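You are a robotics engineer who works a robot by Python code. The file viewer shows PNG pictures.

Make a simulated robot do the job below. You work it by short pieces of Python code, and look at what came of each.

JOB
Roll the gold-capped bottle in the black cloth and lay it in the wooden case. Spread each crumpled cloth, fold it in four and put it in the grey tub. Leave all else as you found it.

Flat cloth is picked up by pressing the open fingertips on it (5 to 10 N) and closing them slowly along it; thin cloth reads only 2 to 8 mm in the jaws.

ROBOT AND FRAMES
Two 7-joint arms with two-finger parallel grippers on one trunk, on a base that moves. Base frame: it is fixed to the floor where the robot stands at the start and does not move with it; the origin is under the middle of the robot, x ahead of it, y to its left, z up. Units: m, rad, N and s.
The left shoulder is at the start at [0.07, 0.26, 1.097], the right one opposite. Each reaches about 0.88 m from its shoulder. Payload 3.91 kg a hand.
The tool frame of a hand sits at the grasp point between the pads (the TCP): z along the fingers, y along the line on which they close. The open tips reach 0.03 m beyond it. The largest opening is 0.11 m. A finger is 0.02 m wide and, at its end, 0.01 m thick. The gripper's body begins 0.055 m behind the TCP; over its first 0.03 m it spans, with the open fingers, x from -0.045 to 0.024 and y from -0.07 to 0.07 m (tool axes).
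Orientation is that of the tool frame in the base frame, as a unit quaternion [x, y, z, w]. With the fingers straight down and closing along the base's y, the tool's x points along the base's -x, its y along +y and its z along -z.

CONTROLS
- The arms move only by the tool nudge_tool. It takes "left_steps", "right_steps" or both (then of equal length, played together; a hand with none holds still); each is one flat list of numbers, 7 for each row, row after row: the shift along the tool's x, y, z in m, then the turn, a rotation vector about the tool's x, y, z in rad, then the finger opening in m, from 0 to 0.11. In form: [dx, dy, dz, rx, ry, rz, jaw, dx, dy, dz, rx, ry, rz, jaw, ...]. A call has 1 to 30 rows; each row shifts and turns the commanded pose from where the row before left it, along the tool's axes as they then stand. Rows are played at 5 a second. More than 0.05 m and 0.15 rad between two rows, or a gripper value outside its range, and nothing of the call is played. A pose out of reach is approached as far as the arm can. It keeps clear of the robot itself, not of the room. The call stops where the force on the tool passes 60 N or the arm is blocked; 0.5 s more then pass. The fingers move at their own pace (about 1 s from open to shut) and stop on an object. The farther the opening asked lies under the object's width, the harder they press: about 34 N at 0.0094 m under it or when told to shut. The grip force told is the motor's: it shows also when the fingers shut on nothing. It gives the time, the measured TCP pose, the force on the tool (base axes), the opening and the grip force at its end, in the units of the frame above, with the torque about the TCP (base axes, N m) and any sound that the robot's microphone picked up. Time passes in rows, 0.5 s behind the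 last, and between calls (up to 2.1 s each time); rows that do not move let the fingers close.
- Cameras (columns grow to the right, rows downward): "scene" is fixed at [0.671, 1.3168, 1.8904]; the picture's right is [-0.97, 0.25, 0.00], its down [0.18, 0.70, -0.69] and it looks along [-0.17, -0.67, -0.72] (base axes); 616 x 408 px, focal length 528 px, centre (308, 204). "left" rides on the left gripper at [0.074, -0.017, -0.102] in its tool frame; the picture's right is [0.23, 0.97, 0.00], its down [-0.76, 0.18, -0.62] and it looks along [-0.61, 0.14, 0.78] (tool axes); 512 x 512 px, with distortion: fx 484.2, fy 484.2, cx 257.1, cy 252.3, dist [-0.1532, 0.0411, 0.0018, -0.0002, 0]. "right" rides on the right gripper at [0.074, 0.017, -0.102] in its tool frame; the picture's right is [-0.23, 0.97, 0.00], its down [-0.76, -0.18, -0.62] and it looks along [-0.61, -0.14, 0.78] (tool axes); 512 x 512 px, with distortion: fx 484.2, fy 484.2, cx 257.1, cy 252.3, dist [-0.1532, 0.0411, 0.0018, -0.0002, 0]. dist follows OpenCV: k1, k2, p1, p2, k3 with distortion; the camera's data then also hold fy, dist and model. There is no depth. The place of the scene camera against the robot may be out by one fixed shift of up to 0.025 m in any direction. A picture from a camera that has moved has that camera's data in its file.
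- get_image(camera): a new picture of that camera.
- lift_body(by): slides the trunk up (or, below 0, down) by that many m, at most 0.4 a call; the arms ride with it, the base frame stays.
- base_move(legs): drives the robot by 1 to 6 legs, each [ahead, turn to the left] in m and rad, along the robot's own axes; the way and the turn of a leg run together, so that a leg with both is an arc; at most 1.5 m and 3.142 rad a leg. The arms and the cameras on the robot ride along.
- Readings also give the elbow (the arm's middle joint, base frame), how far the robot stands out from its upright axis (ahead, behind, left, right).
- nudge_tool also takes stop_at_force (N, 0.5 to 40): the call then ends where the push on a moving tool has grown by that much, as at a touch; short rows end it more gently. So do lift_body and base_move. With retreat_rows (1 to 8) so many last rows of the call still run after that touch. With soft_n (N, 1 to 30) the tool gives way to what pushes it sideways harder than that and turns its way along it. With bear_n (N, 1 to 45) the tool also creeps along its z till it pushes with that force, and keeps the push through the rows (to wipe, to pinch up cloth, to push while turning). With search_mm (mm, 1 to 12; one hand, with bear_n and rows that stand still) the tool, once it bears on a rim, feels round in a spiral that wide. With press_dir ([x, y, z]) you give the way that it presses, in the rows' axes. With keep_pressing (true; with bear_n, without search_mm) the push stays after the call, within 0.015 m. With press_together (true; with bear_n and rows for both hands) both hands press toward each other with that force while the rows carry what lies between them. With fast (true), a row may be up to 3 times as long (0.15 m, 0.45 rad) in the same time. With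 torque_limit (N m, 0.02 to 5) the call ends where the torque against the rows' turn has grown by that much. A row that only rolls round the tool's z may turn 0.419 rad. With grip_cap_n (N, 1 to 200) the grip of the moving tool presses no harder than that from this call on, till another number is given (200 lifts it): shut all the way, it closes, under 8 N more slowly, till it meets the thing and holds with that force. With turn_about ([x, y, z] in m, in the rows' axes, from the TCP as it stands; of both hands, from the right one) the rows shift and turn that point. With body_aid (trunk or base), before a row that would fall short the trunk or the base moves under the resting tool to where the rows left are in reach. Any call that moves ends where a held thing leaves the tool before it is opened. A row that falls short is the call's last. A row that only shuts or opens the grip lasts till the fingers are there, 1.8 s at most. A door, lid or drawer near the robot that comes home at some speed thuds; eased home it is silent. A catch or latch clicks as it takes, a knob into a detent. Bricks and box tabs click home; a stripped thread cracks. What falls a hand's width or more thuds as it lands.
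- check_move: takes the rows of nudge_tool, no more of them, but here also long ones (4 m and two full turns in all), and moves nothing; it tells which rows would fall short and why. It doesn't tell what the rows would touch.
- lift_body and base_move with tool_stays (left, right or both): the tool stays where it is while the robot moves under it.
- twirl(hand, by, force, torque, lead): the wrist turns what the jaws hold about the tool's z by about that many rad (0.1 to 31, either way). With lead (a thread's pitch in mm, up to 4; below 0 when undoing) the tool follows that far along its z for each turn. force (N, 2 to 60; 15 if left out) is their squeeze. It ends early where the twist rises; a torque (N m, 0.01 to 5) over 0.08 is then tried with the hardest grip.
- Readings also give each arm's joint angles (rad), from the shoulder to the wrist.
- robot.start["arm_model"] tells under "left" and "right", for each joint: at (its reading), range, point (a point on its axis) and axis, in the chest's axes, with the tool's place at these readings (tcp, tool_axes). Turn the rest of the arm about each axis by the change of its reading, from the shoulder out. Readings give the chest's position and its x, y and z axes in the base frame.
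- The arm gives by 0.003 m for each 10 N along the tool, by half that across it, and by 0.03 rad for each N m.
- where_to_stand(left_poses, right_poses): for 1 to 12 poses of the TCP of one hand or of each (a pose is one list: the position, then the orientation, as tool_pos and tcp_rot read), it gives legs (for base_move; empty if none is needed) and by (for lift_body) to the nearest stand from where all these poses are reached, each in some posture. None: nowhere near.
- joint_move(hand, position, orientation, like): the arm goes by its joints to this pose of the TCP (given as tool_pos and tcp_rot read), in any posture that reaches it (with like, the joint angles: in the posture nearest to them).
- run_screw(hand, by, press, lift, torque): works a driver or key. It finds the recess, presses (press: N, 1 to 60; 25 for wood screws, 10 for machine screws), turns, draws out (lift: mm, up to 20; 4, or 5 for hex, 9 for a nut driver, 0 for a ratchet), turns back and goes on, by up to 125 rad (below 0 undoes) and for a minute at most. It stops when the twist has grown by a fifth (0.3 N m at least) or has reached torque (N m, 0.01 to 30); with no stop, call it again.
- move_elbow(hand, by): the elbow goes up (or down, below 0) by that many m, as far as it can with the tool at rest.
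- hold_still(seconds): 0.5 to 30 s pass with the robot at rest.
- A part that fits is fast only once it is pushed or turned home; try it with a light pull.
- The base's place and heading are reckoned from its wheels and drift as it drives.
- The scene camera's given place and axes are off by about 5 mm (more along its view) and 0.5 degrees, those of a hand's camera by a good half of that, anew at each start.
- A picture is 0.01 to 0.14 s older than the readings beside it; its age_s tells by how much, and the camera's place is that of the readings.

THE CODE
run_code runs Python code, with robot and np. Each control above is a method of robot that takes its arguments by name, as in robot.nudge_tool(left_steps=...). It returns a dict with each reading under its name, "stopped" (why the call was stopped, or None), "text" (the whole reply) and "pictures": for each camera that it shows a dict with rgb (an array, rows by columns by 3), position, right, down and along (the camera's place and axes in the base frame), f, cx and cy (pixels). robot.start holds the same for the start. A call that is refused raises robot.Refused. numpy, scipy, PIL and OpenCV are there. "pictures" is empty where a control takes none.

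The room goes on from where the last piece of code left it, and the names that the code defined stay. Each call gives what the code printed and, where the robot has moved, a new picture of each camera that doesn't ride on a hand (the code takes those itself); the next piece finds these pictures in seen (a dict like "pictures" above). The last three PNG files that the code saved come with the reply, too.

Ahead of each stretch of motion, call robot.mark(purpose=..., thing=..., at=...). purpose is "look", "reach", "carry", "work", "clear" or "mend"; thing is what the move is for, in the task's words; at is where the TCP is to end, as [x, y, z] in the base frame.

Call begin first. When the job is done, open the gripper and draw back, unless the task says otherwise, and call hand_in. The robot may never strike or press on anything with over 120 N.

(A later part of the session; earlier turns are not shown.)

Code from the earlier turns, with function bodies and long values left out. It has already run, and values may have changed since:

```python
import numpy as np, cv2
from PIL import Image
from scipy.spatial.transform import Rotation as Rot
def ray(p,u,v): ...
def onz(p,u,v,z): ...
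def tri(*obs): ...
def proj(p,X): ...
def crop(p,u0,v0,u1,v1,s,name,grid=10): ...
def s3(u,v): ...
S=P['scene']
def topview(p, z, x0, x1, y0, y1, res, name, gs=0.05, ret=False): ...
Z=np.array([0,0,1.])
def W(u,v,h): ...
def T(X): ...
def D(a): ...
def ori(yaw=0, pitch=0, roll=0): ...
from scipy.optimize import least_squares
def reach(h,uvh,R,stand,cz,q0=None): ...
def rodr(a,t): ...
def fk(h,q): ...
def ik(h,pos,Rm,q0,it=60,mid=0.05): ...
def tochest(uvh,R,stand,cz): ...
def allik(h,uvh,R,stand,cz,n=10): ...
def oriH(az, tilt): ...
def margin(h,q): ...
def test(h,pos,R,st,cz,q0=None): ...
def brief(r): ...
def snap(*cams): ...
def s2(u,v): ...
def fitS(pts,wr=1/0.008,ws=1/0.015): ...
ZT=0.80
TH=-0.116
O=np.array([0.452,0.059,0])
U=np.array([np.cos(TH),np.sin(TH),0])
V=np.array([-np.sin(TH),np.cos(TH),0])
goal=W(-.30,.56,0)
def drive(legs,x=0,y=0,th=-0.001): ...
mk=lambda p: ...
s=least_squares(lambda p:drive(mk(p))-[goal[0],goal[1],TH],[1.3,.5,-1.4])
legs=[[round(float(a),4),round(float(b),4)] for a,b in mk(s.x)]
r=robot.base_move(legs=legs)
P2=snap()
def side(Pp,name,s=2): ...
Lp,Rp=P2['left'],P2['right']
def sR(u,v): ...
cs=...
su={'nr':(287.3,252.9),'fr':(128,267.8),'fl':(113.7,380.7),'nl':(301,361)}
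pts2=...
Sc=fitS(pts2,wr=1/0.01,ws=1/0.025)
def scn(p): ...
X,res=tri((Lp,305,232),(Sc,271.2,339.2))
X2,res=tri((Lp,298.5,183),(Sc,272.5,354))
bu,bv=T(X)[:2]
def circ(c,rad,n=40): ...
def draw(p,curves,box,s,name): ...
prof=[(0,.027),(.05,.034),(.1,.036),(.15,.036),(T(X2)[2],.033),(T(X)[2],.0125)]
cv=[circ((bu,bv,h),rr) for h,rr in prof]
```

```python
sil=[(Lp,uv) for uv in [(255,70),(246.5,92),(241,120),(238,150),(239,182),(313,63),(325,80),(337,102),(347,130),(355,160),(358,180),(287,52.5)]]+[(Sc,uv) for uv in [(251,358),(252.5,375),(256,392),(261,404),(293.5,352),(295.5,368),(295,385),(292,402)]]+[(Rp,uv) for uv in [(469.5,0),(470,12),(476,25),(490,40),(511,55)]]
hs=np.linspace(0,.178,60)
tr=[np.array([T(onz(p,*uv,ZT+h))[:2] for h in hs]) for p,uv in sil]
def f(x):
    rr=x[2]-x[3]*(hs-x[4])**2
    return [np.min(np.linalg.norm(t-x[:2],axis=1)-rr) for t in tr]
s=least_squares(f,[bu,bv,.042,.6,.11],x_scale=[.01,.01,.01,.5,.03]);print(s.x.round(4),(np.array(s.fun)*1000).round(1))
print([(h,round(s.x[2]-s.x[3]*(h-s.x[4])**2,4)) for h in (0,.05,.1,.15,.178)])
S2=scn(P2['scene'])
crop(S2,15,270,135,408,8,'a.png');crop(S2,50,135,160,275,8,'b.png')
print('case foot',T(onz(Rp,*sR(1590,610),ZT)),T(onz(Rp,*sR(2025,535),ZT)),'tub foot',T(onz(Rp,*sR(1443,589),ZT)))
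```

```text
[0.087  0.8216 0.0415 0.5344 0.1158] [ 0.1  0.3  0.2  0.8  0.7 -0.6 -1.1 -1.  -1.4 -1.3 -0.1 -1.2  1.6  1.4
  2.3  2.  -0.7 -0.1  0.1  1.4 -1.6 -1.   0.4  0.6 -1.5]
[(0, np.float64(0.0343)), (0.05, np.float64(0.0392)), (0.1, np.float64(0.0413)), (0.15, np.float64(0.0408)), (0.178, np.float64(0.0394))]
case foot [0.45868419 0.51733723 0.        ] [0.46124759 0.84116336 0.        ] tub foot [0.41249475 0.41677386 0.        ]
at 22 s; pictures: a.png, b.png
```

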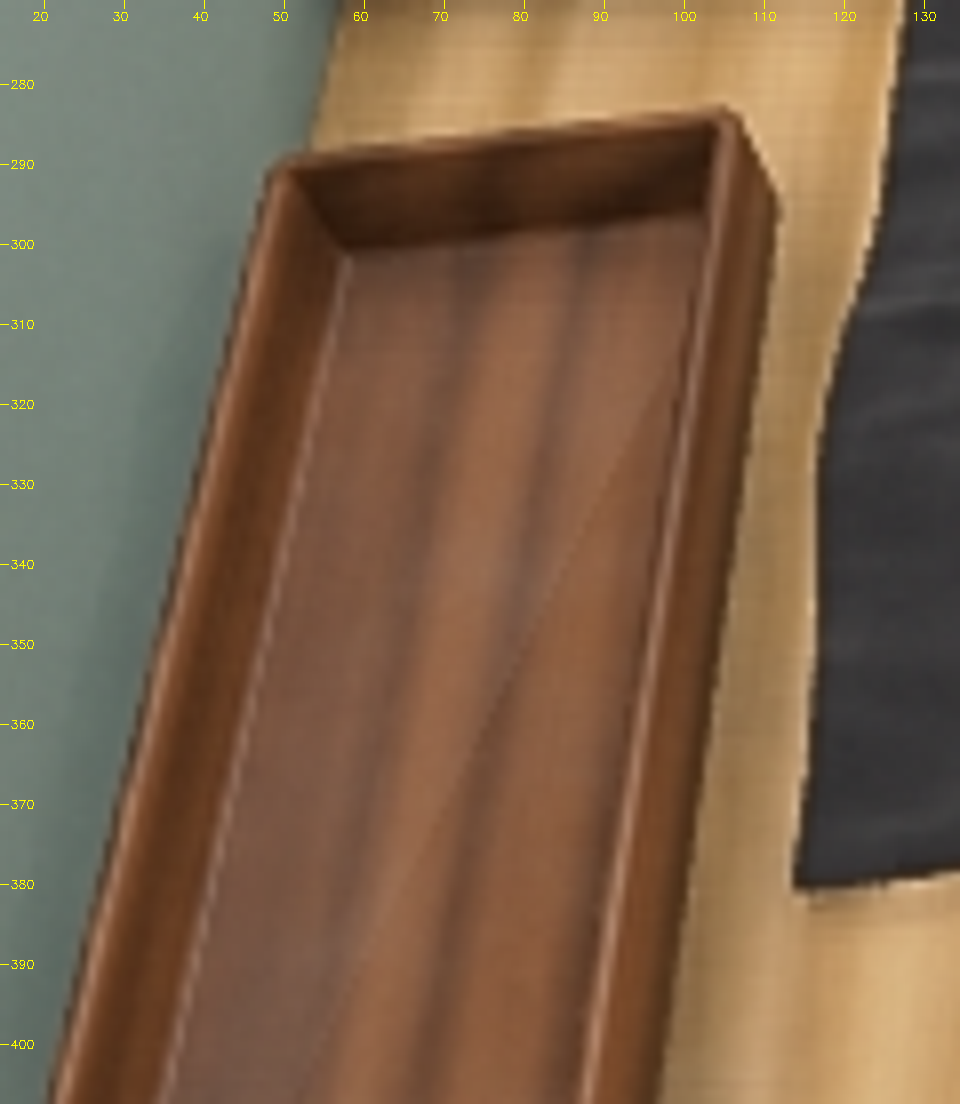

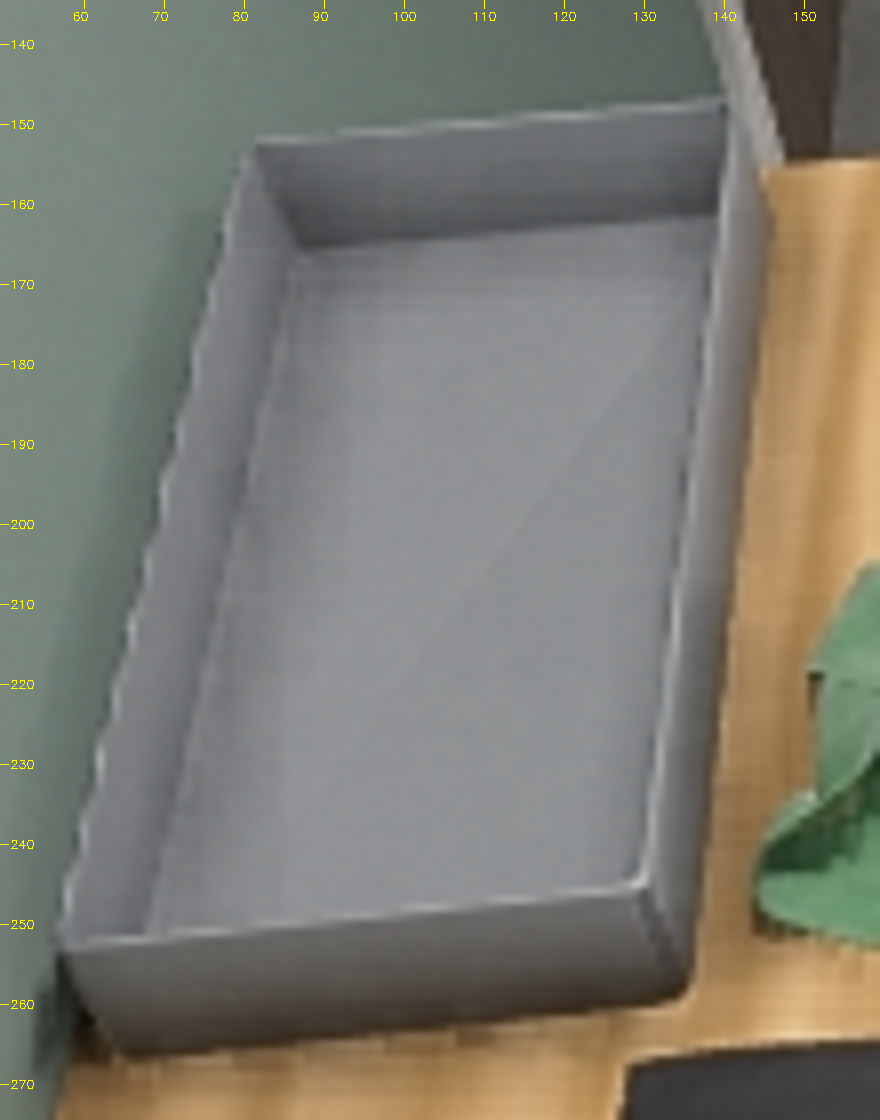

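```python
print('case foot',T(onz(Sc,112,295,ZT)).round(3),T(onz(Sc,96,407,ZT)).round(3))
for h in (.04,.05,.06): print(h,'case',[T(onz(Sc,*uv,ZT+h))[:2].round(3) for uv in [(106.5,283),(103.5,285),(51.5,291),(48,289.5),(88,407),(23.5,407)]])
for h in (.005,.01): print(h,'casefloor',T(onz(Sc,58,301,ZT+h)).round(3),T(onz(Sc,34.5,407,ZT+h)).round(3))
print('tub foot',T(onz(Sc,135.5,259,ZT)).round(3),T(onz(Sc,64.5,266.5,ZT)).round(3),T(onz(Sc,145.5,161,ZT)).round(3), 'floor',T(onz(Sc,87,165.5,ZT+.003)).round(3))
for h in (.05,.06,.07): print(h,'tub',[T(onz(Sc,*uv,ZT+h))[:2].round(3) for uv in [(130,245),(57.5,253),(81,152.3),(140.3,147)]])
print('wall',T(onz(Sc,56,272,ZT)).round(3))

from scipy.interpolate import PchipInterpolator
from scipy.spatial.transform import Slerp
ST={}
def upd(r):
    for h in('left','right'):
        if h+'_tool_pos' in r: ST[h]=dict(p=T(r[h+'_tool_pos']),R=Rot.from_quat(r[h+'_tcp_rot']),w=r[h+'_grip_width'],F=np.array(r[h+'_force']),q=np.array(r[h+'_joint angles']))
    ST['r']=r; return r
upd(r); JAW={'left':.11,'right':.11}
def dense(h,wps,start=None):
    """wps: list of (uvh, Rot or None, jaw or None). returns fine path"""
    p0,Ra,j0=start if start else (ST[h]['p'],ST[h]['R'],JAW[h])
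    Ps=[np.array(p0,float)];Rs=[Ra];Js=[j0]
    for w in wps:
        w=tuple(w)+(None,)*(3-len(w))
        Ps.append(Ps[-1] if w[0] is None else np.array(w[0],float));Rs.append(Rs[-1] if w[1] is None else w[1]);Js.append(Js[-1] if w[2] is None else w[2])
    return np.array(Ps),Rs,np.array(Js)
def plan(paths,vel=0.2,om=0.6,minrows=2,ease=True,start=None,jv=0.1):
    """paths: {hand: wps} with equal numbers of waypoints; returns {hand:[(p,R,jaw)...]} incl. start"""
    dd={h:dense(h,w,(start or {}).get(h)) for h,w in paths.items()}
    segs=np.max([[max(np.linalg.norm(Ps[i+1]-Ps[i])/vel,(Rs[i].inv()*Rs[i+1]).magnitude()/om,abs(Js[i+1]-Js[i])/jv,.05) for i in range(len(Ps)-1)] for Ps,Rs,Js in dd.values()],axis=0)
    tk=np.r_[0,np.cumsum(segs)];Tt=tk[-1];n=max(minrows,int(np.ceil(Tt/.2))+(1 if ease else 0))
    while True:
        wt=np.ones(n)
        if ease and n>=3: wt[0]=wt[-1]=.45
        if ease and n>=7: wt[0]=wt[-1]=.35;wt[1]=wt[-2]=.75
        ts=np.r_[0,np.cumsum(wt)]/wt.sum()*Tt; ts[-1]=Tt
        out={};ok=True
        for h,(Ps,Rs,Js) in dd.items():
            pp=PchipInterpolator(tk,Ps)(ts) if len(tk)>2 else Ps[0]+np.outer(ts/Tt,Ps[1]-Ps[0])
            rr=Slerp(tk,Rot.concatenate(Rs))(ts); jj=np.interp(ts,tk,Js)
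            out[h]=[(pp[i],rr[i],jj[i]) for i in range(n+1)]
            if np.linalg.norm(np.diff(pp,axis=0),axis=1).max()>.0495 or (rr[:-1].inv()*rr[1:]).magnitude().max()>.148: ok=False
        if ok: return out
        n+=1
def rows(seq):
    o=[]
    for (p0,Ra,_),(p1,Rb,j) in zip(seq[:-1],seq[1:]):
        o+=list(Ra.inv().apply(D(p1-p0)))+list((Ra.inv()*Rb).as_rotvec())+[float(np.clip(j,0,.11))]
    return [float(x) for x in o]
def check(pl):
    r=robot.check_move(**{h+'_steps':rows(s) for h,s in pl.items()}); return r['text']
def run(pl,**kw):
    n=len(next(iter(pl.values())))-1
    for a in range(0,n,30):
        r=robot.nudge_tool(**{h+'_steps':rows(s[a:a+31]) for h,s in pl.items()},**kw); upd(r)
        if r['stopped']: break
    for h,s in pl.items(): JAW[h]=s[-1][2]
    return r
def mark(purpose,thing,uvh): robot.mark(purpose=purpose,thing=thing,at=[round(float(x),4) for x in W(*uvh)])
def show(pl=None):
    r=ST['r'];print('stop:',r['stopped'],'t',r.get('time_s'),'chest z',r['chest position'][2] if 'chest position' in r else '',[k+':'+str(r[k]) for k in r if 'sound' in k or 'heard' in k])
    for h in('left','right'):
        s=ST[h];e=''
        if pl and h in pl: e='err %s mm %.1f deg'%(((s['p']-pl[h][-1][0])*1000).round(1),np.degrees((s['R'].inv()*pl[h][-1][1]).magnitude()))
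        print(' ',h,s['p'].round(4),'F',s['F'],'w',s['w'],r.get(h+'_grasp_force'),'q',s['q'].round(2),e)
show()
BC=np.array([.087,.822]);Rg=ori(90,0,82);tz=np.array([0,np.sin(np.radians(82)),-np.cos(np.radians(82))])
G=np.array([*BC,.115])-tz*.006
pl=plan({'right':[((.07,.60,.26),ori(55,0,45)),(G-tz*.115,Rg)]})
print(len(pl['right']),check(pl))
```

```text
case foot [0.457 0.52  0.   ] [0.459 0.795 0.   ]
0.04 case [array([0.461, 0.512]), array([0.467, 0.517]), array([0.585, 0.518]), array([0.594, 0.512]), array([0.462, 0.811]), array([0.589, 0.794])]
0.05 case [array([0.457, 0.519]), array([0.463, 0.524]), array([0.581, 0.525]), array([0.59, 0.52]), array([0.458, 0.816]), array([0.584, 0.799])]
0.06 case [array([0.454, 0.527]), array([0.46 , 0.531]), array([0.576, 0.533]), array([0.585, 0.527]), array([0.455, 0.82 ]), array([0.579, 0.803])]
0.005 casefloor [0.581 0.523 0.005] [0.583 0.78  0.005]
0.01 casefloor [0.579 0.527 0.01 ] [0.581 0.783 0.01 ]
tub foot [0.41  0.416 0.   ] [0.586 0.417 0.   ] [0.41  0.041 0.   ] floor [0.582 0.042 0.003]
0.05 tub [array([0.413, 0.41 ]), array([0.587, 0.412]), array([0.586, 0.035]), array([0.415, 0.033])]
0.06 tub [array([0.41 , 0.418]), array([0.582, 0.421]), array([0.582, 0.047]), array([0.412, 0.045])]
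0.07 tub [array([0.407, 0.427]), array([0.578, 0.429]), array([0.577, 0.059]), array([0.409, 0.057])]
wall [0.604 0.431 0.   ]
stop: None t 22.4 chest z 1.1673 []
  left [0.0397 0.8988 0.3562] F [ 0.1 -0.1 -0.1] w 0.11 0.1 q [ 2.72  0.9  -2.01  2.38 -1.44  0.82  1.38] 
  right [0.0259 0.5805 0.4134] F [0.4 0.  0.4] w 0.11 0.1 q [ 2.64  0.05 -1.7   1.93 -0.98  0.95 -2.6 ] 
20 right hand would fall short: row 8, 9, 10, 11, 12, 13, 14, 15, 16, 17, 18, 19 (row 8: joint 7 at its end (1 is at the shoulder); short by 0.017 m and 0.122 rad; another posture of the arm reaches the last pose; with body_aid the robot looks for a place from which the rows are in reach)
at 22 s; pictures: scene
```

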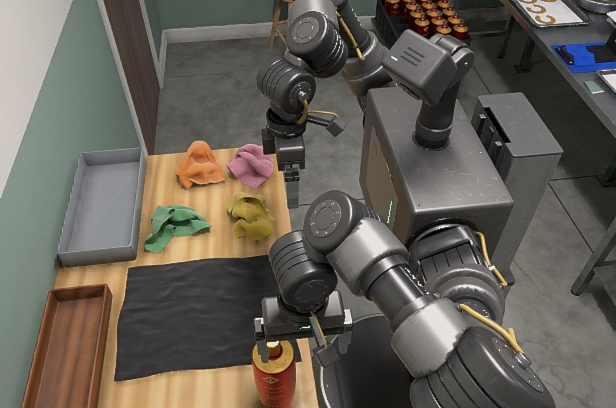

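```python
Rg=ori(-90,0,84);tz=np.array([0,np.sin(np.radians(84)),-np.cos(np.radians(84))])
G=np.array([*BC,.108])-tz*.006
pl=plan({'right':[((.07,.62,.26),ori(-55,0,48)),(G-tz*.105+[0,0,.02],Rg)]})
c=check(pl);print(len(pl['right']),c)
def sim(h,seq,q=None):
    r=ST['r'];c=np.array(r['chest position']);Rb=Rot.from_rotvec(Z*r['robot x, y, heading'][2]).as_matrix();q=ST[h]['q'] if q is None else q
    for i,(p,Rr_,j) in enumerate(seq):
        q,e=ik(h,Rb.T@(W(*p)-c),Rb.T@Rr_.as_matrix(),q,it=30,mid=0.01)
        if i%4==0 or i==len(seq)-1: print(i,q.round(2),round(e,3),'elbow',T(c+Rb@fk(h,q)[2][3]).round(2))
    return q
sim('right',pl['right'])
if 'short' not in c:
    mark('reach','gold-capped bottle',G); run(pl);show(pl);print(T(ST['r']['right_elbow']))
    P3=snap('left','right');side(P3,'h.png',1)
```

```text
20 every row is in reach
0 [ 2.64  0.05 -1.7   1.93 -0.99  0.95 -2.6 ] 0.0 elbow [-0.03  0.32  0.7 ]
4 [ 2.37  0.2  -1.6   2.06 -0.91  0.7  -2.24] 0.0 elbow [0.04 0.26 0.64]
8 [ 2.06  0.33 -1.56  2.22 -0.8   0.27 -1.9 ] 0.0 elbow [0.1  0.21 0.54]
12 [ 1.69  0.4  -1.56  2.3  -0.66 -0.16 -1.8 ] 0.0 elbow [0.14 0.19 0.41]
16 [ 1.19  0.4  -1.52  2.14 -0.35 -0.22 -2.04] 0.0 elbow [0.11 0.19 0.23]
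19 [ 0.94  0.34 -1.5   1.99 -0.16 -0.14 -2.16] 0.0 elbow [0.08 0.21 0.15]
stop: None t 26.9 chest z 1.1668 []
  left [0.0394 0.8986 0.3564] F [0.2 0.1 0. ] w 0.11 0.1 q [ 2.72  0.9  -2.01  2.38 -1.44  0.82  1.38] 
  right [0.0862 0.7116 0.1394] F [ 0.8  0.3 -0.5] w 0.11 0.1 q [ 1.08  0.33 -1.69  2.    0.03 -0.14 -2.1 ] err [-0.8 -0.  -0.2] mm 0.3 deg
[0.10200522 0.21323915 0.19      ]
at 27 s; pictures: scene, h.png
```

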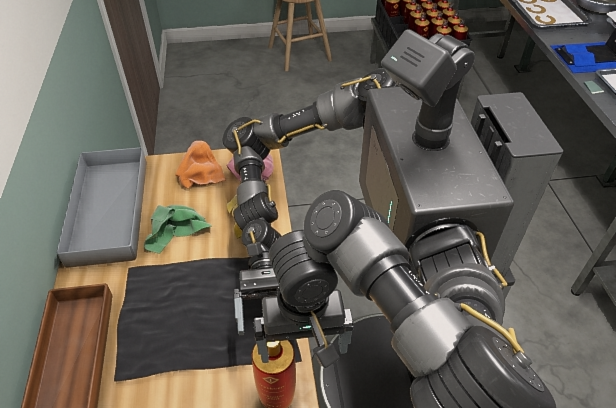

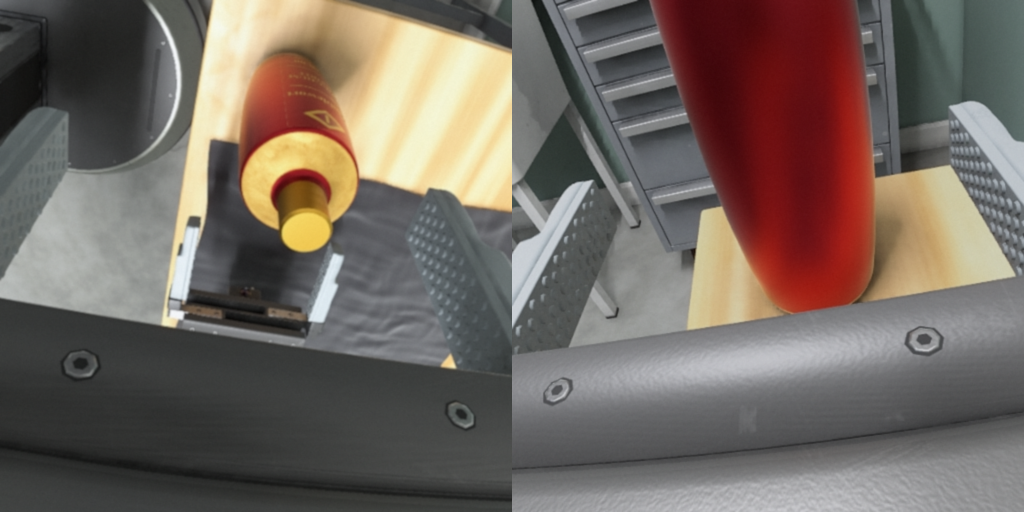

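```python
p=P3['right'];a=p['rgb'].astype(int)
m=(a[...,0]>a[...,1]*1.6+8)&(a[...,0]>a[...,2]*1.3)
obs=[]
for v in (20,60,100,140,180,220):
    xs=np.where(m[v,120:400])[0]+120; obs+=[(p,(xs.min()-.5,v)),(p,(xs.max()+.5,v))]
print([o[1] for o in obs])
hs=np.linspace(0,.178,300)
tr=[np.array([T(onz(pp,*uv,ZT+h))[:2] for h in hs]) for pp,uv in obs+sil]
s=least_squares(f,[.087,.822,.042,.6,.11],x_scale=[.01,.01,.01,.5,.03]);print(s.x.round(4),(np.array(s.fun)*1000).round(1))
BC2=s.x[:2]
if np.linalg.norm(BC2-BC)<.005:
    G=np.array([*BC2,.108])-tz*.006
    pl=plan({'right':[(G,Rg)]},vel=.12);c=check(pl);print(c)
    if 'short' not in c:
        mark('reach','gold-capped bottle',G)
        pl['right']+=[(G,Rg,.07)]*3
        run(pl);show(pl);print(T(ST['r']['right_elbow']))
        P3=snap('left','right');side(P3,'h.png',1)
```

```text
[(np.float64(146.5), 20), (np.float64(342.5), 20), (np.float64(159.5), 60), (np.float64(348.5), 60), (np.float64(172.5), 100), (np.float64(353.5), 100), (np.float64(187.5), 140), (np.float64(357.5), 140), (np.float64(202.5), 180), (np.float64(360.5), 180), (np.float64(219.5), 220), (np.float64(360.5), 220)]
[0.0874 0.8221 0.0405 0.4453 0.1171] [-1.6 -0.2 -1.7 -0.2 -1.4 -0.3 -1.6 -0.3 -1.3 -0.2 -1.4 -1.   0.4  1.3
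  1.6  2.2  1.8 -1.2 -1.1 -0.6 -1.1 -1.2 -0.  -1.6  1.7  1.9  2.5  1.4
  0.3  1.2  1.2  1.5 -1.2 -0.8  0.4  1.2 -0.6]
every row is in reach
stop: None t 29.6 chest z 1.1671 []
  left [0.0393 0.8987 0.3564] F [ 0.3 -0.2 -0.1] w 0.11 0.1 q [ 2.72  0.9  -2.01  2.38 -1.44  0.82  1.38] 
  right [0.0876 0.8162 0.1085] F [ 0.9  0.5 -0.7] w 0.0818 34.5 q [ 1.02  0.05 -1.7   1.7   0.04 -0.14 -2.12] err [ 0.2  0.1 -0.1] mm 0.4 deg
[0.10077859 0.31880664 0.166     ]
at 30 s; pictures: scene, h.png
```

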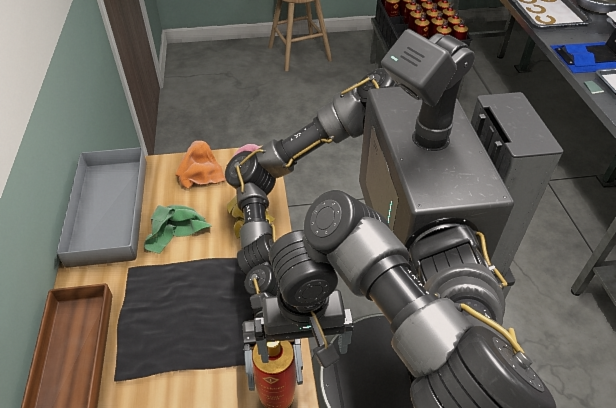

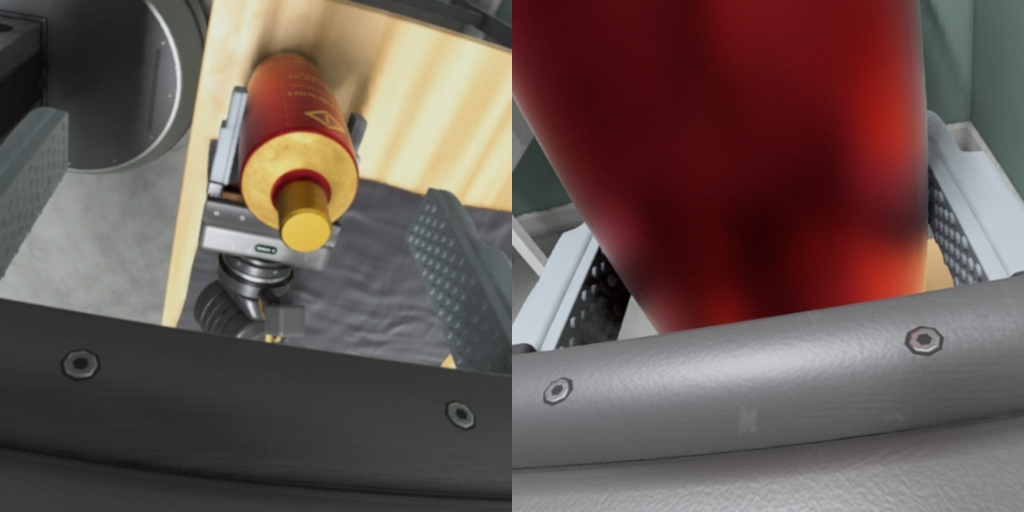

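```python
UB=.255
Rl_=ori(-90,0,-6)
Lay=np.array([UB,.589,.0435+.006])
pl=plan({'right':[(G+[0.005,-.015,.04],Rg),((.17,.68,.16),ori(-90,0,45)),((UB-.01,.595,.105),ori(-90,0,-3)),(Lay+[0,0,.014],Rl_)]},vel=.16,om=.5)
c=check(pl);print(len(pl['right']),c);sim('right',pl['right'])
# lowest point of the bottle along the way
Rg0=ST['right']['R'];g0=ST['right']['p']
bp=np.array([[BC2[0]+rr*np.cos(t),BC2[1]+rr*np.sin(t),h] for h,rr in [(0,.035),(.11,.042),(.18,.04),(.235,.015)] for t in np.linspace(0,6.28,12)])
loc=Rg0.inv().apply(np.array([D(b-g0) for b in bp]))
print([round(float((p[2]+Rr_.apply(loc)[:,2]).min()),3) for p,Rr_,j in pl['right']])
if 'short' not in c:
    mark('carry','gold-capped bottle',Lay);run(pl);show(pl)
    P3=snap('left','right');side(P3,'h.png',1)
```

```text
20 every row is in reach
0 [ 1.02  0.05 -1.7   1.7   0.03 -0.14 -2.13] 0.0 elbow [0.1  0.32 0.16]
4 [ 1.21  0.15 -1.62  1.87 -0.23 -0.25 -1.88] 0.0 elbow [0.13 0.28 0.23]
8 [ 1.5   0.22 -1.59  1.86 -0.69 -0.1  -1.59] 0.0 elbow [0.15 0.25 0.34]
12 [ 1.71  0.12 -1.69  1.67 -1.    0.12 -1.53] 0.0 elbow [0.16 0.29 0.42]
16 [ 1.82 -0.12 -1.96  1.37 -1.18  0.32 -1.63] 0.0 elbow [0.14 0.38 0.45]
19 [ 1.74 -0.24 -2.11  1.17 -1.2   0.36 -1.72] 0.0 elbow [0.14 0.42 0.41]
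[-0.0, 0.014, 0.038, 0.04, 0.041, 0.041, 0.043, 0.045, 0.047, 0.051, 0.054, 0.057, 0.059, 0.06, 0.061, 0.061, 0.06, 0.054, 0.029, 0.016]
stop: None t 34.9 chest z 1.1678 []
  left [0.0404 0.8987 0.3561] F [0. 0. 0.] w 0.11 0.0 q [ 2.72  0.89 -2.02  2.38 -1.43  0.82  1.38] 
  right [0.2552 0.5882 0.0631] F [ 0.1  0.  -9.5] w 0.0818 33.5 q [ 1.76 -0.24 -2.13  1.2  -1.16  0.37 -1.69] err [ 0.2 -0.8 -0.4] mm 0.4 deg
at 35 s; pictures: scene, h.png
```

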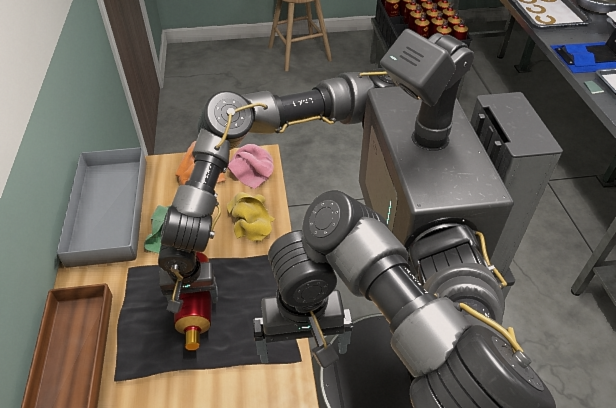

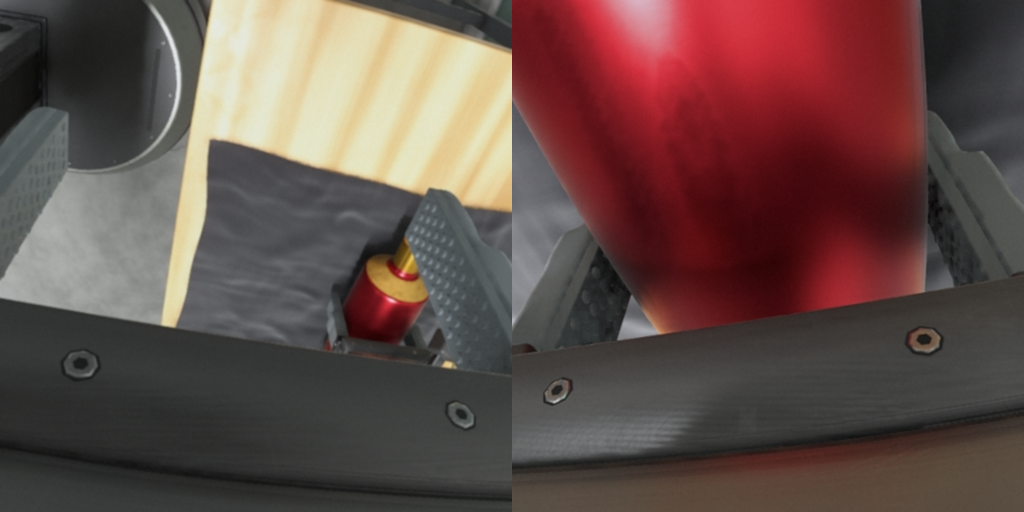

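```python
pl=plan({'right':[(Lay-[0,0,.008],Rl_)]},vel=.02,ease=False)
run(pl,stop_at_force=7);show(pl)
```

```text
stop: stopped in row 6 (right hand): the force on the tool changed by as much as was asked; the commanded pose now lies on the row's line, as far along as the tool got t 36.9 chest z 1.1677 []
  left [0.0402 0.8987 0.356 ] F [-0.1 -0.4  0. ] w 0.11 0.2 q [ 2.72  0.89 -2.02  2.38 -1.43  0.82  1.38] 
  right [0.2552 0.5892 0.0452] F [ 0.6 -0.3 -7.7] w 0.0818 33.6 q [ 1.72 -0.26 -2.16  1.16 -1.15  0.36 -1.7 ] err [0.2 0.2 3.7] mm 0.1 deg
at 37 s; pictures: scene
```

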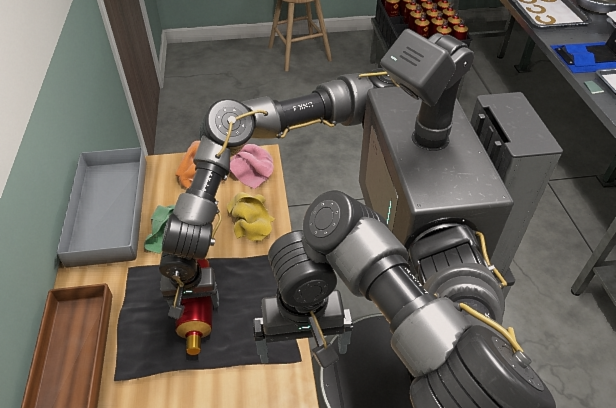

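```python
p0=ST['right']['p'].copy();Rr0=ST['right']['R']
R180=ori(180)
VR,VL=.488,.708
preR=np.array([.045,VR,.085]);preL=np.array([.045,VL,.085])
a=plan({'right':[(p0+[0,.008,.085],Rr0,.11),((.14,.52,.16),ori(-135),.07),(preR,R180,.045)],
        'left':[((.04,.88,.335),ori(-100),.11),((.04,.78,.22),ori(-140),.07),(preL,R180,.045)]},vel=.18,om=.7)
hold=lambda h,p,R,js:[(np.array(p,float),R,j) for j in js]
pl={'right':[(p0,Rr0,.07)]+hold('right',p0,Rr0,[.095,.11,.11])+[(p,R,(.11 if i<4 else j)) for i,(p,R,j) in enumerate(a['right'][1:])],
    'left':[a['left'][0]]*4+a['left'][1:]}
c=check(pl);print(len(pl['right']),c)
if 'short' not in c:
    mark('reach','black cloth',preR);run(pl);show(pl)
    P3=snap('left','right');side(P3,'h.png',1)
```

```text
19 left hand would fall short: row 10, 11, 13 (row 10: joint 3, 4 at its end (1 is at the shoulder); short by 0.032 m and 0.122 rad; another posture of the arm reaches the last pose; with body_aid the robot looks for a place from which the rows are in reach)
at 37 s; pictures: scene
```

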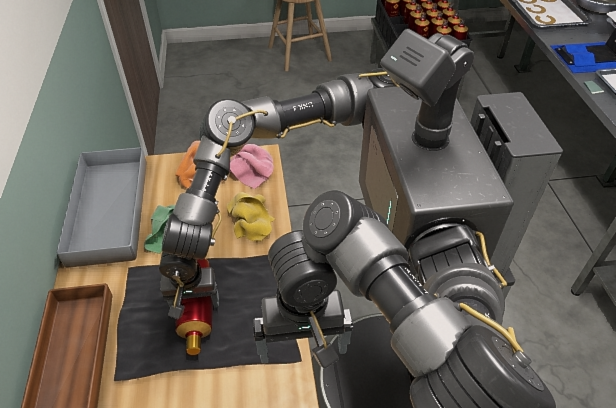

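```python
a=plan({'right':[(p0+[0,.008,.085],Rr0,.11),((.14,.52,.16),ori(-135),.07),(preR,R180,.045)],
        'left':[((.08,.87,.32),ori(-100),.11),((.095,.77,.2),ori(-140),.07),(preL,R180,.045)]},vel=.18,om=.7)
pl={'right':[(p0,Rr0,.07)]+hold('right',p0,Rr0,[.095,.11,.11])+[(p,R,(.11 if i<4 else j)) for i,(p,R,j) in enumerate(a['right'][1:])],
    'left':[a['left'][0]]*4+a['left'][1:]}
c=check(pl);print(len(pl['right']),c)
if 'short' not in c:
    mark('reach','black cloth',preR);run(pl);show(pl)
    P3=snap('left','right');side(P3,'h.png',1)
```

```text
19 every row is in reach
stop: None t 42.3 chest z 1.1678 []
  left [0.0445 0.7079 0.0855] F [ 0.2  0.  -0.4] w 0.044 0.0 q [ 1.89  0.22 -2.08  2.44 -1.05 -0.11  0.53] err [-0.5 -0.1  0.5] mm 0.3 deg
  right [0.0457 0.4874 0.0841] F [ 0.5 -0.2  0.5] w 0.0464 0.1 q [ 1.77  0.11 -1.89  2.34 -1.22 -0.06  0.61] err [ 0.7 -0.6 -0.9] mm 0.3 deg
at 42 s; pictures: scene, h.png
```

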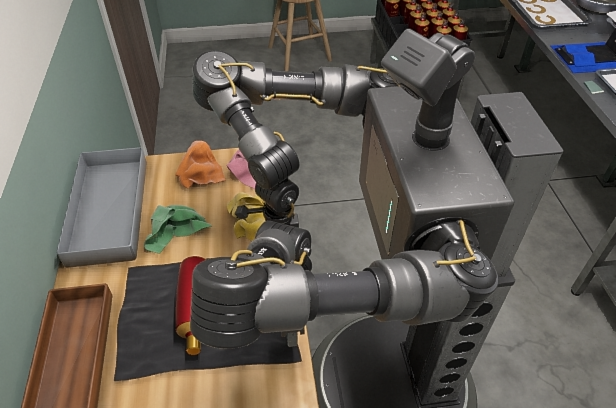

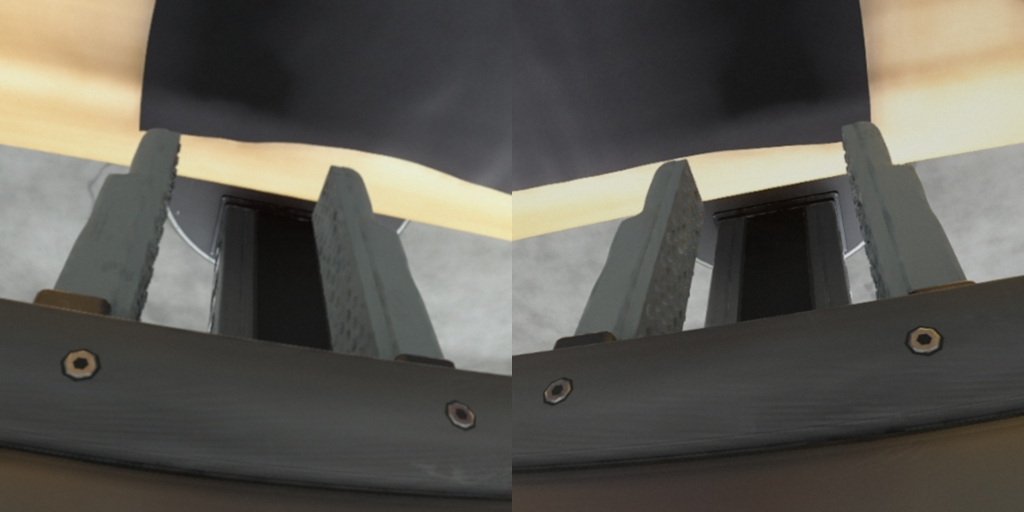

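```python
for h,uvs in [('left',[(140,129),(220,139),(300,143),(380,155),(440,172),(510,192)]),('right',[(1,190),(80,175),(180,154),(260,148),(330,142),(359,122)])]:
    print(h,[T(onz(P3[h],*uv,ZT))[:2].round(3) for uv in uvs])
def mosaic(Pp,h,u0,u1,v0,v1,res=0.0005,gs=.02):
    us=np.arange(u1,u0,-res);vs=np.arange(v1,v0,-res)
    X=O+us[:,None,None]*U+vs[None,:,None]*V+Z*(ZT+h)
    uv=proj(Pp,X).astype(np.float32)
    q=X-Pp['position']; zz=q@Pp['along']; rr=np.hypot(q@Pp['right'],q@Pp['down'])/np.maximum(zz,1e-6)
    uv[(zz<=0)|(rr>1.1)]=-10
    a=cv2.remap(Pp['rgb'],uv[...,0],uv[...,1],cv2.INTER_CUBIC);b=a.copy()
    for x in np.arange(np.ceil(u0/gs)*gs,u1,gs): r_=int(round((u1-x)/res)); cv2.line(b,(0,r_),(a.shape[1],r_),(0,255,255),1)
    for y in np.arange(np.ceil(v0/gs)*gs,v1,gs): c_=int(round((v1-y)/res)); cv2.line(b,(c_,0),(c_,a.shape[0]),(0,255,255),1)
    b=cv2.addWeighted(a,.8,b,.2,0)
    for x in np.arange(np.ceil(u0/gs)*gs,u1,gs): cv2.putText(b,'%.2f'%x,(2,int(round((u1-x)/res))+4),0,0.4,(0,0,255),1)
    for y in np.arange(np.ceil(v0/gs)*gs,v1,gs): cv2.putText(b,'%.2f'%y,(int(round((v1-y)/res))-15,12),0,0.4,(0,0,255),1)
    return b
Image.fromarray(np.vstack([mosaic(P3[h],0,-.01,.1,.42,.78,.0004) for h in('left','right')])).save('a.png')
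S3=scn(seen['scene']);crop(S3,150,240,260,380,6,'b.png')
```

```text
left [array([0.027, 0.754]), array([0.029, 0.72 ]), array([0.035, 0.687]), array([0.038, 0.652]), array([0.037, 0.622]), array([0.035, 0.584])]
right [array([0.037, 0.613]), array([0.035, 0.572]), array([0.034, 0.525]), array([0.029, 0.491]), array([0.026, 0.461]), array([0.032, 0.448])]
at 42 s; pictures: a.png, b.png
```

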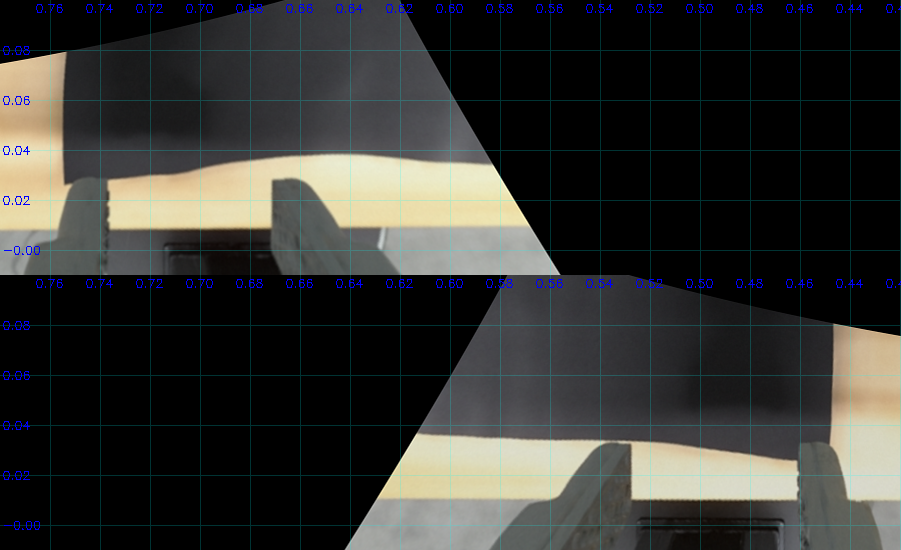

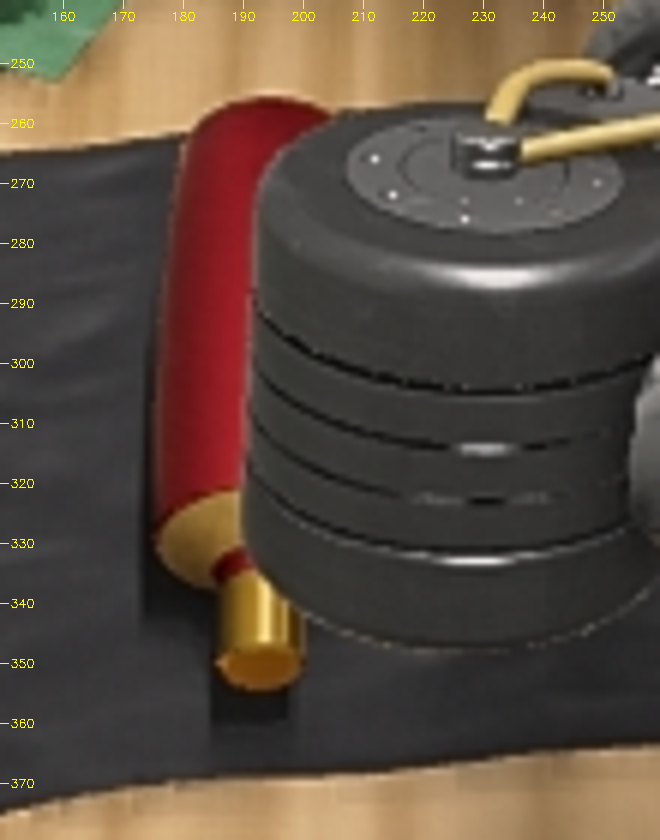

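```python
dR=np.array([.044,.488,.034]);dL=np.array([.046,.712,.034])
pl=plan({'right':[(dR,R180)],'left':[(dL,R180)]},vel=.1)
mark('reach','black cloth',dR);run(pl);show(pl)
def pinch_rows(h,w0,shift=(0,0,0),still=4,step=.0075,end=2):
    p=ST[h]['p'].copy();R=ST[h]['R'];n=int(np.ceil(w0/step));seq=[(p,R,w0)]*(still+1)
    for i in range(1,n+1): seq.append((p+np.array(shift)*i/n,R,w0*(1-i/n)))
    return seq+[seq[-1]]*end
pl={'right':pinch_rows('right',.045,(0,.012,0)),'left':pinch_rows('left',.045,(0,-.012,0))}
mark('work','black cloth',dR+[0,.012,-.004])
run(pl,bear_n=7);show(pl);print(ST['r']['text'][:300])
P3=snap('left','right');side(P3,'h.png',1)
```

```text
stop: None t 43.6 chest z 1.1682 []
  left [0.046  0.7118 0.0338] F [0.2 0.  0. ] w 0.044 0.1 q [ 1.76  0.21 -2.17  2.37 -1.04 -0.26  0.47] err [ 0.  -0.2 -0.2] mm 0.4 deg
  right [0.0434 0.4882 0.0334] F [ 0.3 -0.3  0.5] w 0.0464 0.1 q [ 1.66  0.08 -1.98  2.26 -1.2  -0.18  0.57] err [-0.6  0.2 -0.6] mm 0.4 deg
stop: None t 46.4 chest z 1.1682 []
  left [0.0455 0.6996 0.0319] F [ 0.6 -0.2  4.9] w 0.002 25.5 q [ 1.75  0.18 -2.16  2.35 -1.04 -0.25  0.49] err [-0.5 -0.2 -1.9] mm 0.0 deg
  right [0.0439 0.4999 0.0315] F [ 0.7 -0.6  9.8] w 0.0 2.5 q [ 1.65  0.05 -1.98  2.24 -1.21 -0.18  0.57] err [ 0.5 -0.3 -1.9] mm 0.4 deg
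time_s: 46.4
left_tool_pos: [0.5782, 0.7486, 0.8319]
left_tcp_rot: [0.998, -0.056, 0.003, 0.0]
left_force: [0.6, -0.2, 4.9]
left_mean force: [0.74, 0.5, 7.52]
left_torque: [-0.04, 0.0, -0.02]
left_grip_width: 0.002
left_grasp_force: 25.5
left_joint angles: [1.751, 0.175, -2.157, 2.351, -1.04, -0.248
at 46 s; pictures: scene, h.png
```

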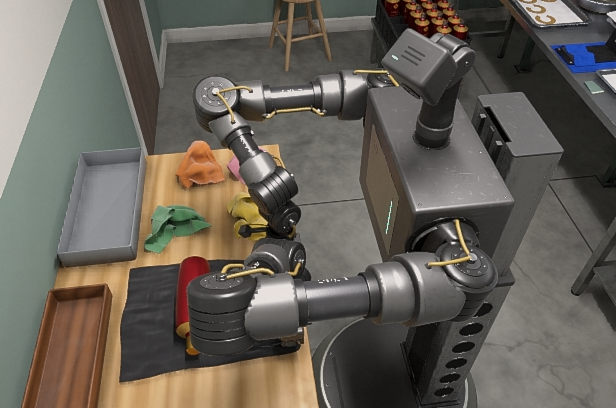

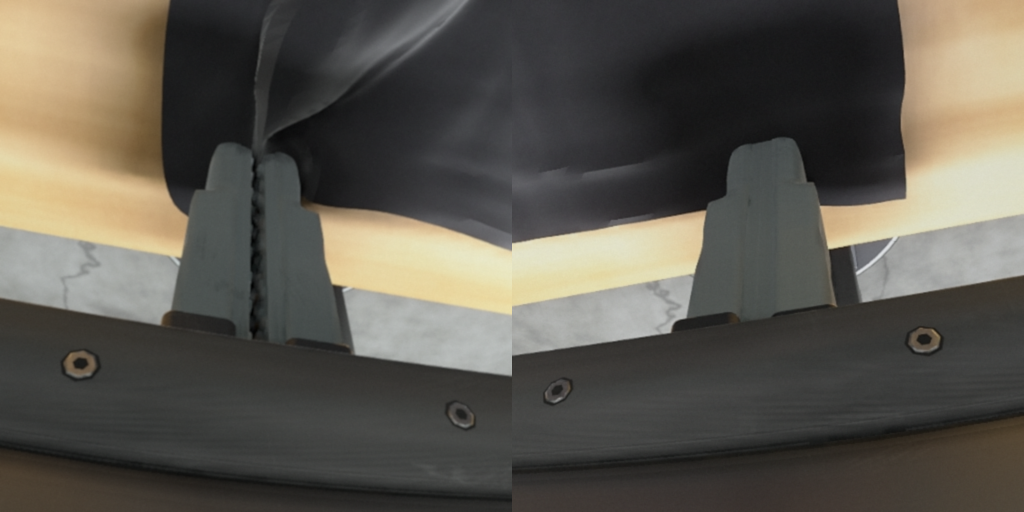

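```python
print(ST['r']['right_mean force'],ST['r']['right_torque'])
Image.fromarray(np.vstack([mosaic(P3[h],0,-.01,.1,.42,.78,.0004) for h in('left','right')])).save('a.png')
print(T(onz(P3['right'],394,198,ZT)),T(onz(P3['right'],392,100,ZT)))
```

```text
[0.75, -0.77, 7.98] [-0.01, 0.08, 0.0]
[0.02552591 0.45841954 0.        ] [0.05947675 0.45654067 0.        ]
at 46 s; pictures: a.png
```

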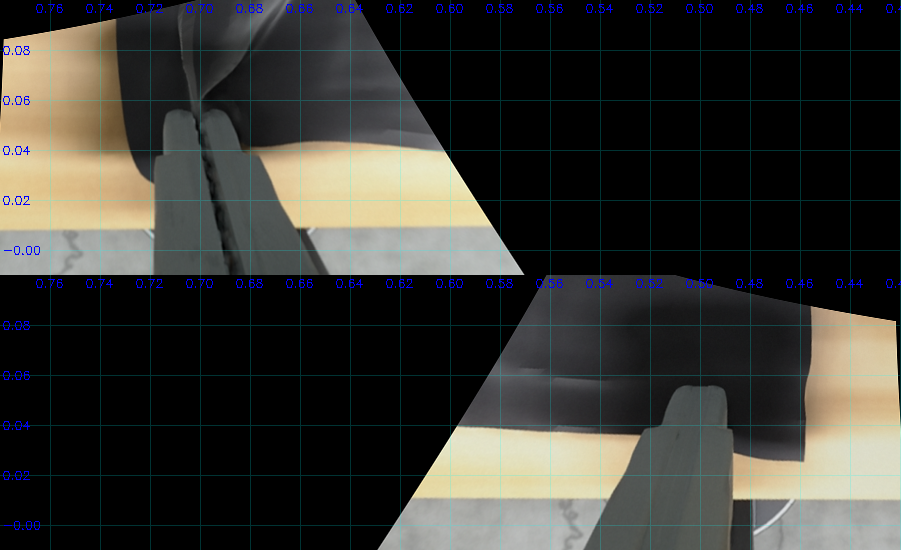

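```python
p=ST['right']['p'].copy();q1=np.array([.048,.502,.040]);q2=np.array([.048,.502,.034])
pl={'right':[(p,R180,0.),(p+[.001,0,.008],R180,.02),(q1,R180,.06),(q1,R180,.06),(q1-[0,0,.002],R180,.06),(q2,R180,.06)]}
mark('mend','black cloth',q2);run(pl);show(pl)
pl={'right':pinch_rows('right',.06,(0,.022,0),step=.006)}
run(pl,bear_n=7);show(pl)
P3=snap('left','right');side(P3,'h.png',1)
```

```text
stop: None t 47.8 chest z 1.1682 []
  left [0.0457 0.6998 0.0319] F [ 0.  -0.3  5.6] w 0.002 25.0 q [ 1.75  0.18 -2.16  2.35 -1.04 -0.25  0.49] 
  right [0.0472 0.5016 0.0318] F [ 0.  -0.1  2.2] w 0.0601 0.0 q [ 1.65  0.05 -1.97  2.22 -1.21 -0.18  0.56] err [-0.8 -0.4 -2.2] mm 0.3 deg
stop: None t 51.2 chest z 1.1682 []
  left [0.0456 0.6997 0.0318] F [ 0.2 -0.1  7.9] w 0.002 25.7 q [ 1.75  0.18 -2.16  2.35 -1.04 -0.25  0.49] 
  right [0.048  0.5231 0.0316] F [ 0.1 -1.4  4.6] w 0.0024 5.2 q [ 1.64  0.   -1.96  2.17 -1.21 -0.15  0.56] err [ 0.8 -0.6 -0.2] mm 0.3 deg
at 51 s; pictures: scene, h.png
```

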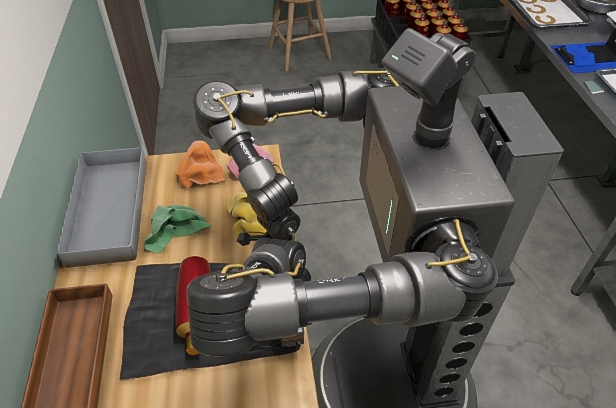

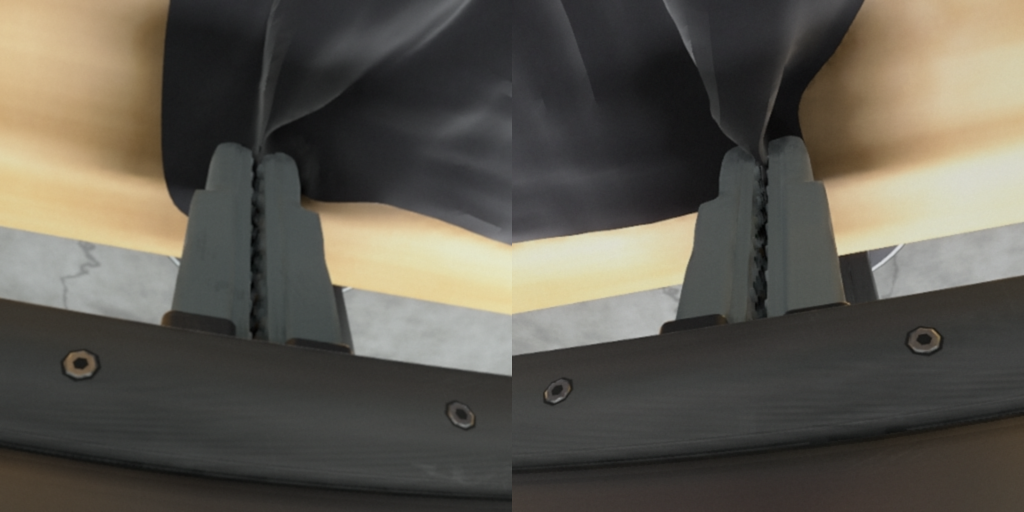

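```python
S3=scn(seen['scene']);print('cap end',T(onz(S3,192.5,350,ZT+.041)))
def tipw(u,v,h,R): return np.array([u,v,h])-0.03*np.array([R.apply([0,0,1])@U,R.apply([0,0,1])@V,R.apply([0,0,1])@Z])
arc=[(.062,.04,0),(.12,.11,0),(.205,.145,-3),(.27,.128,-8),(.302,.098,-14)]
pl=plan({h:[(tipw(u,v,hh,ori(180,pt)),ori(180,pt),0.) for u,hh,pt in arc] for h,v in(('right',.518),('left',.694))},vel=.14)
c=check(pl);print(len(pl['right']),c)
if 'short' not in c:
    mark('work','black cloth',pl['right'][-1][0]);run(pl);show(pl)
    P3=snap('left','right');side(P3,'h.png',1)
    crop(scn(seen['scene']),100,230,300,400,5,'a.png',20)
```

```text
cap end [0.25667874 0.7148193  0.041     ]
15 every row is in reach
stop: None t 54.5 chest z 1.1682 []
  left [0.3099 0.6935 0.1247] F [ 0.4 -0.1 -0.4] w 0.002 25.0 q [ 1.86 -0.03 -2.37  1.04 -1.13  0.85 -0.54] err [ 0.7 -0.5 -2.4] mm 0.4 deg
  right [0.3085 0.5194 0.1251] F [0.2 0.  0.5] w 0.0024 5.7 q [ 1.81 -0.22 -2.37  0.82 -1.22  0.95 -0.56] err [-0.8  1.4 -2. ] mm 0.2 deg
at 55 s; pictures: scene, h.png, a.png
```

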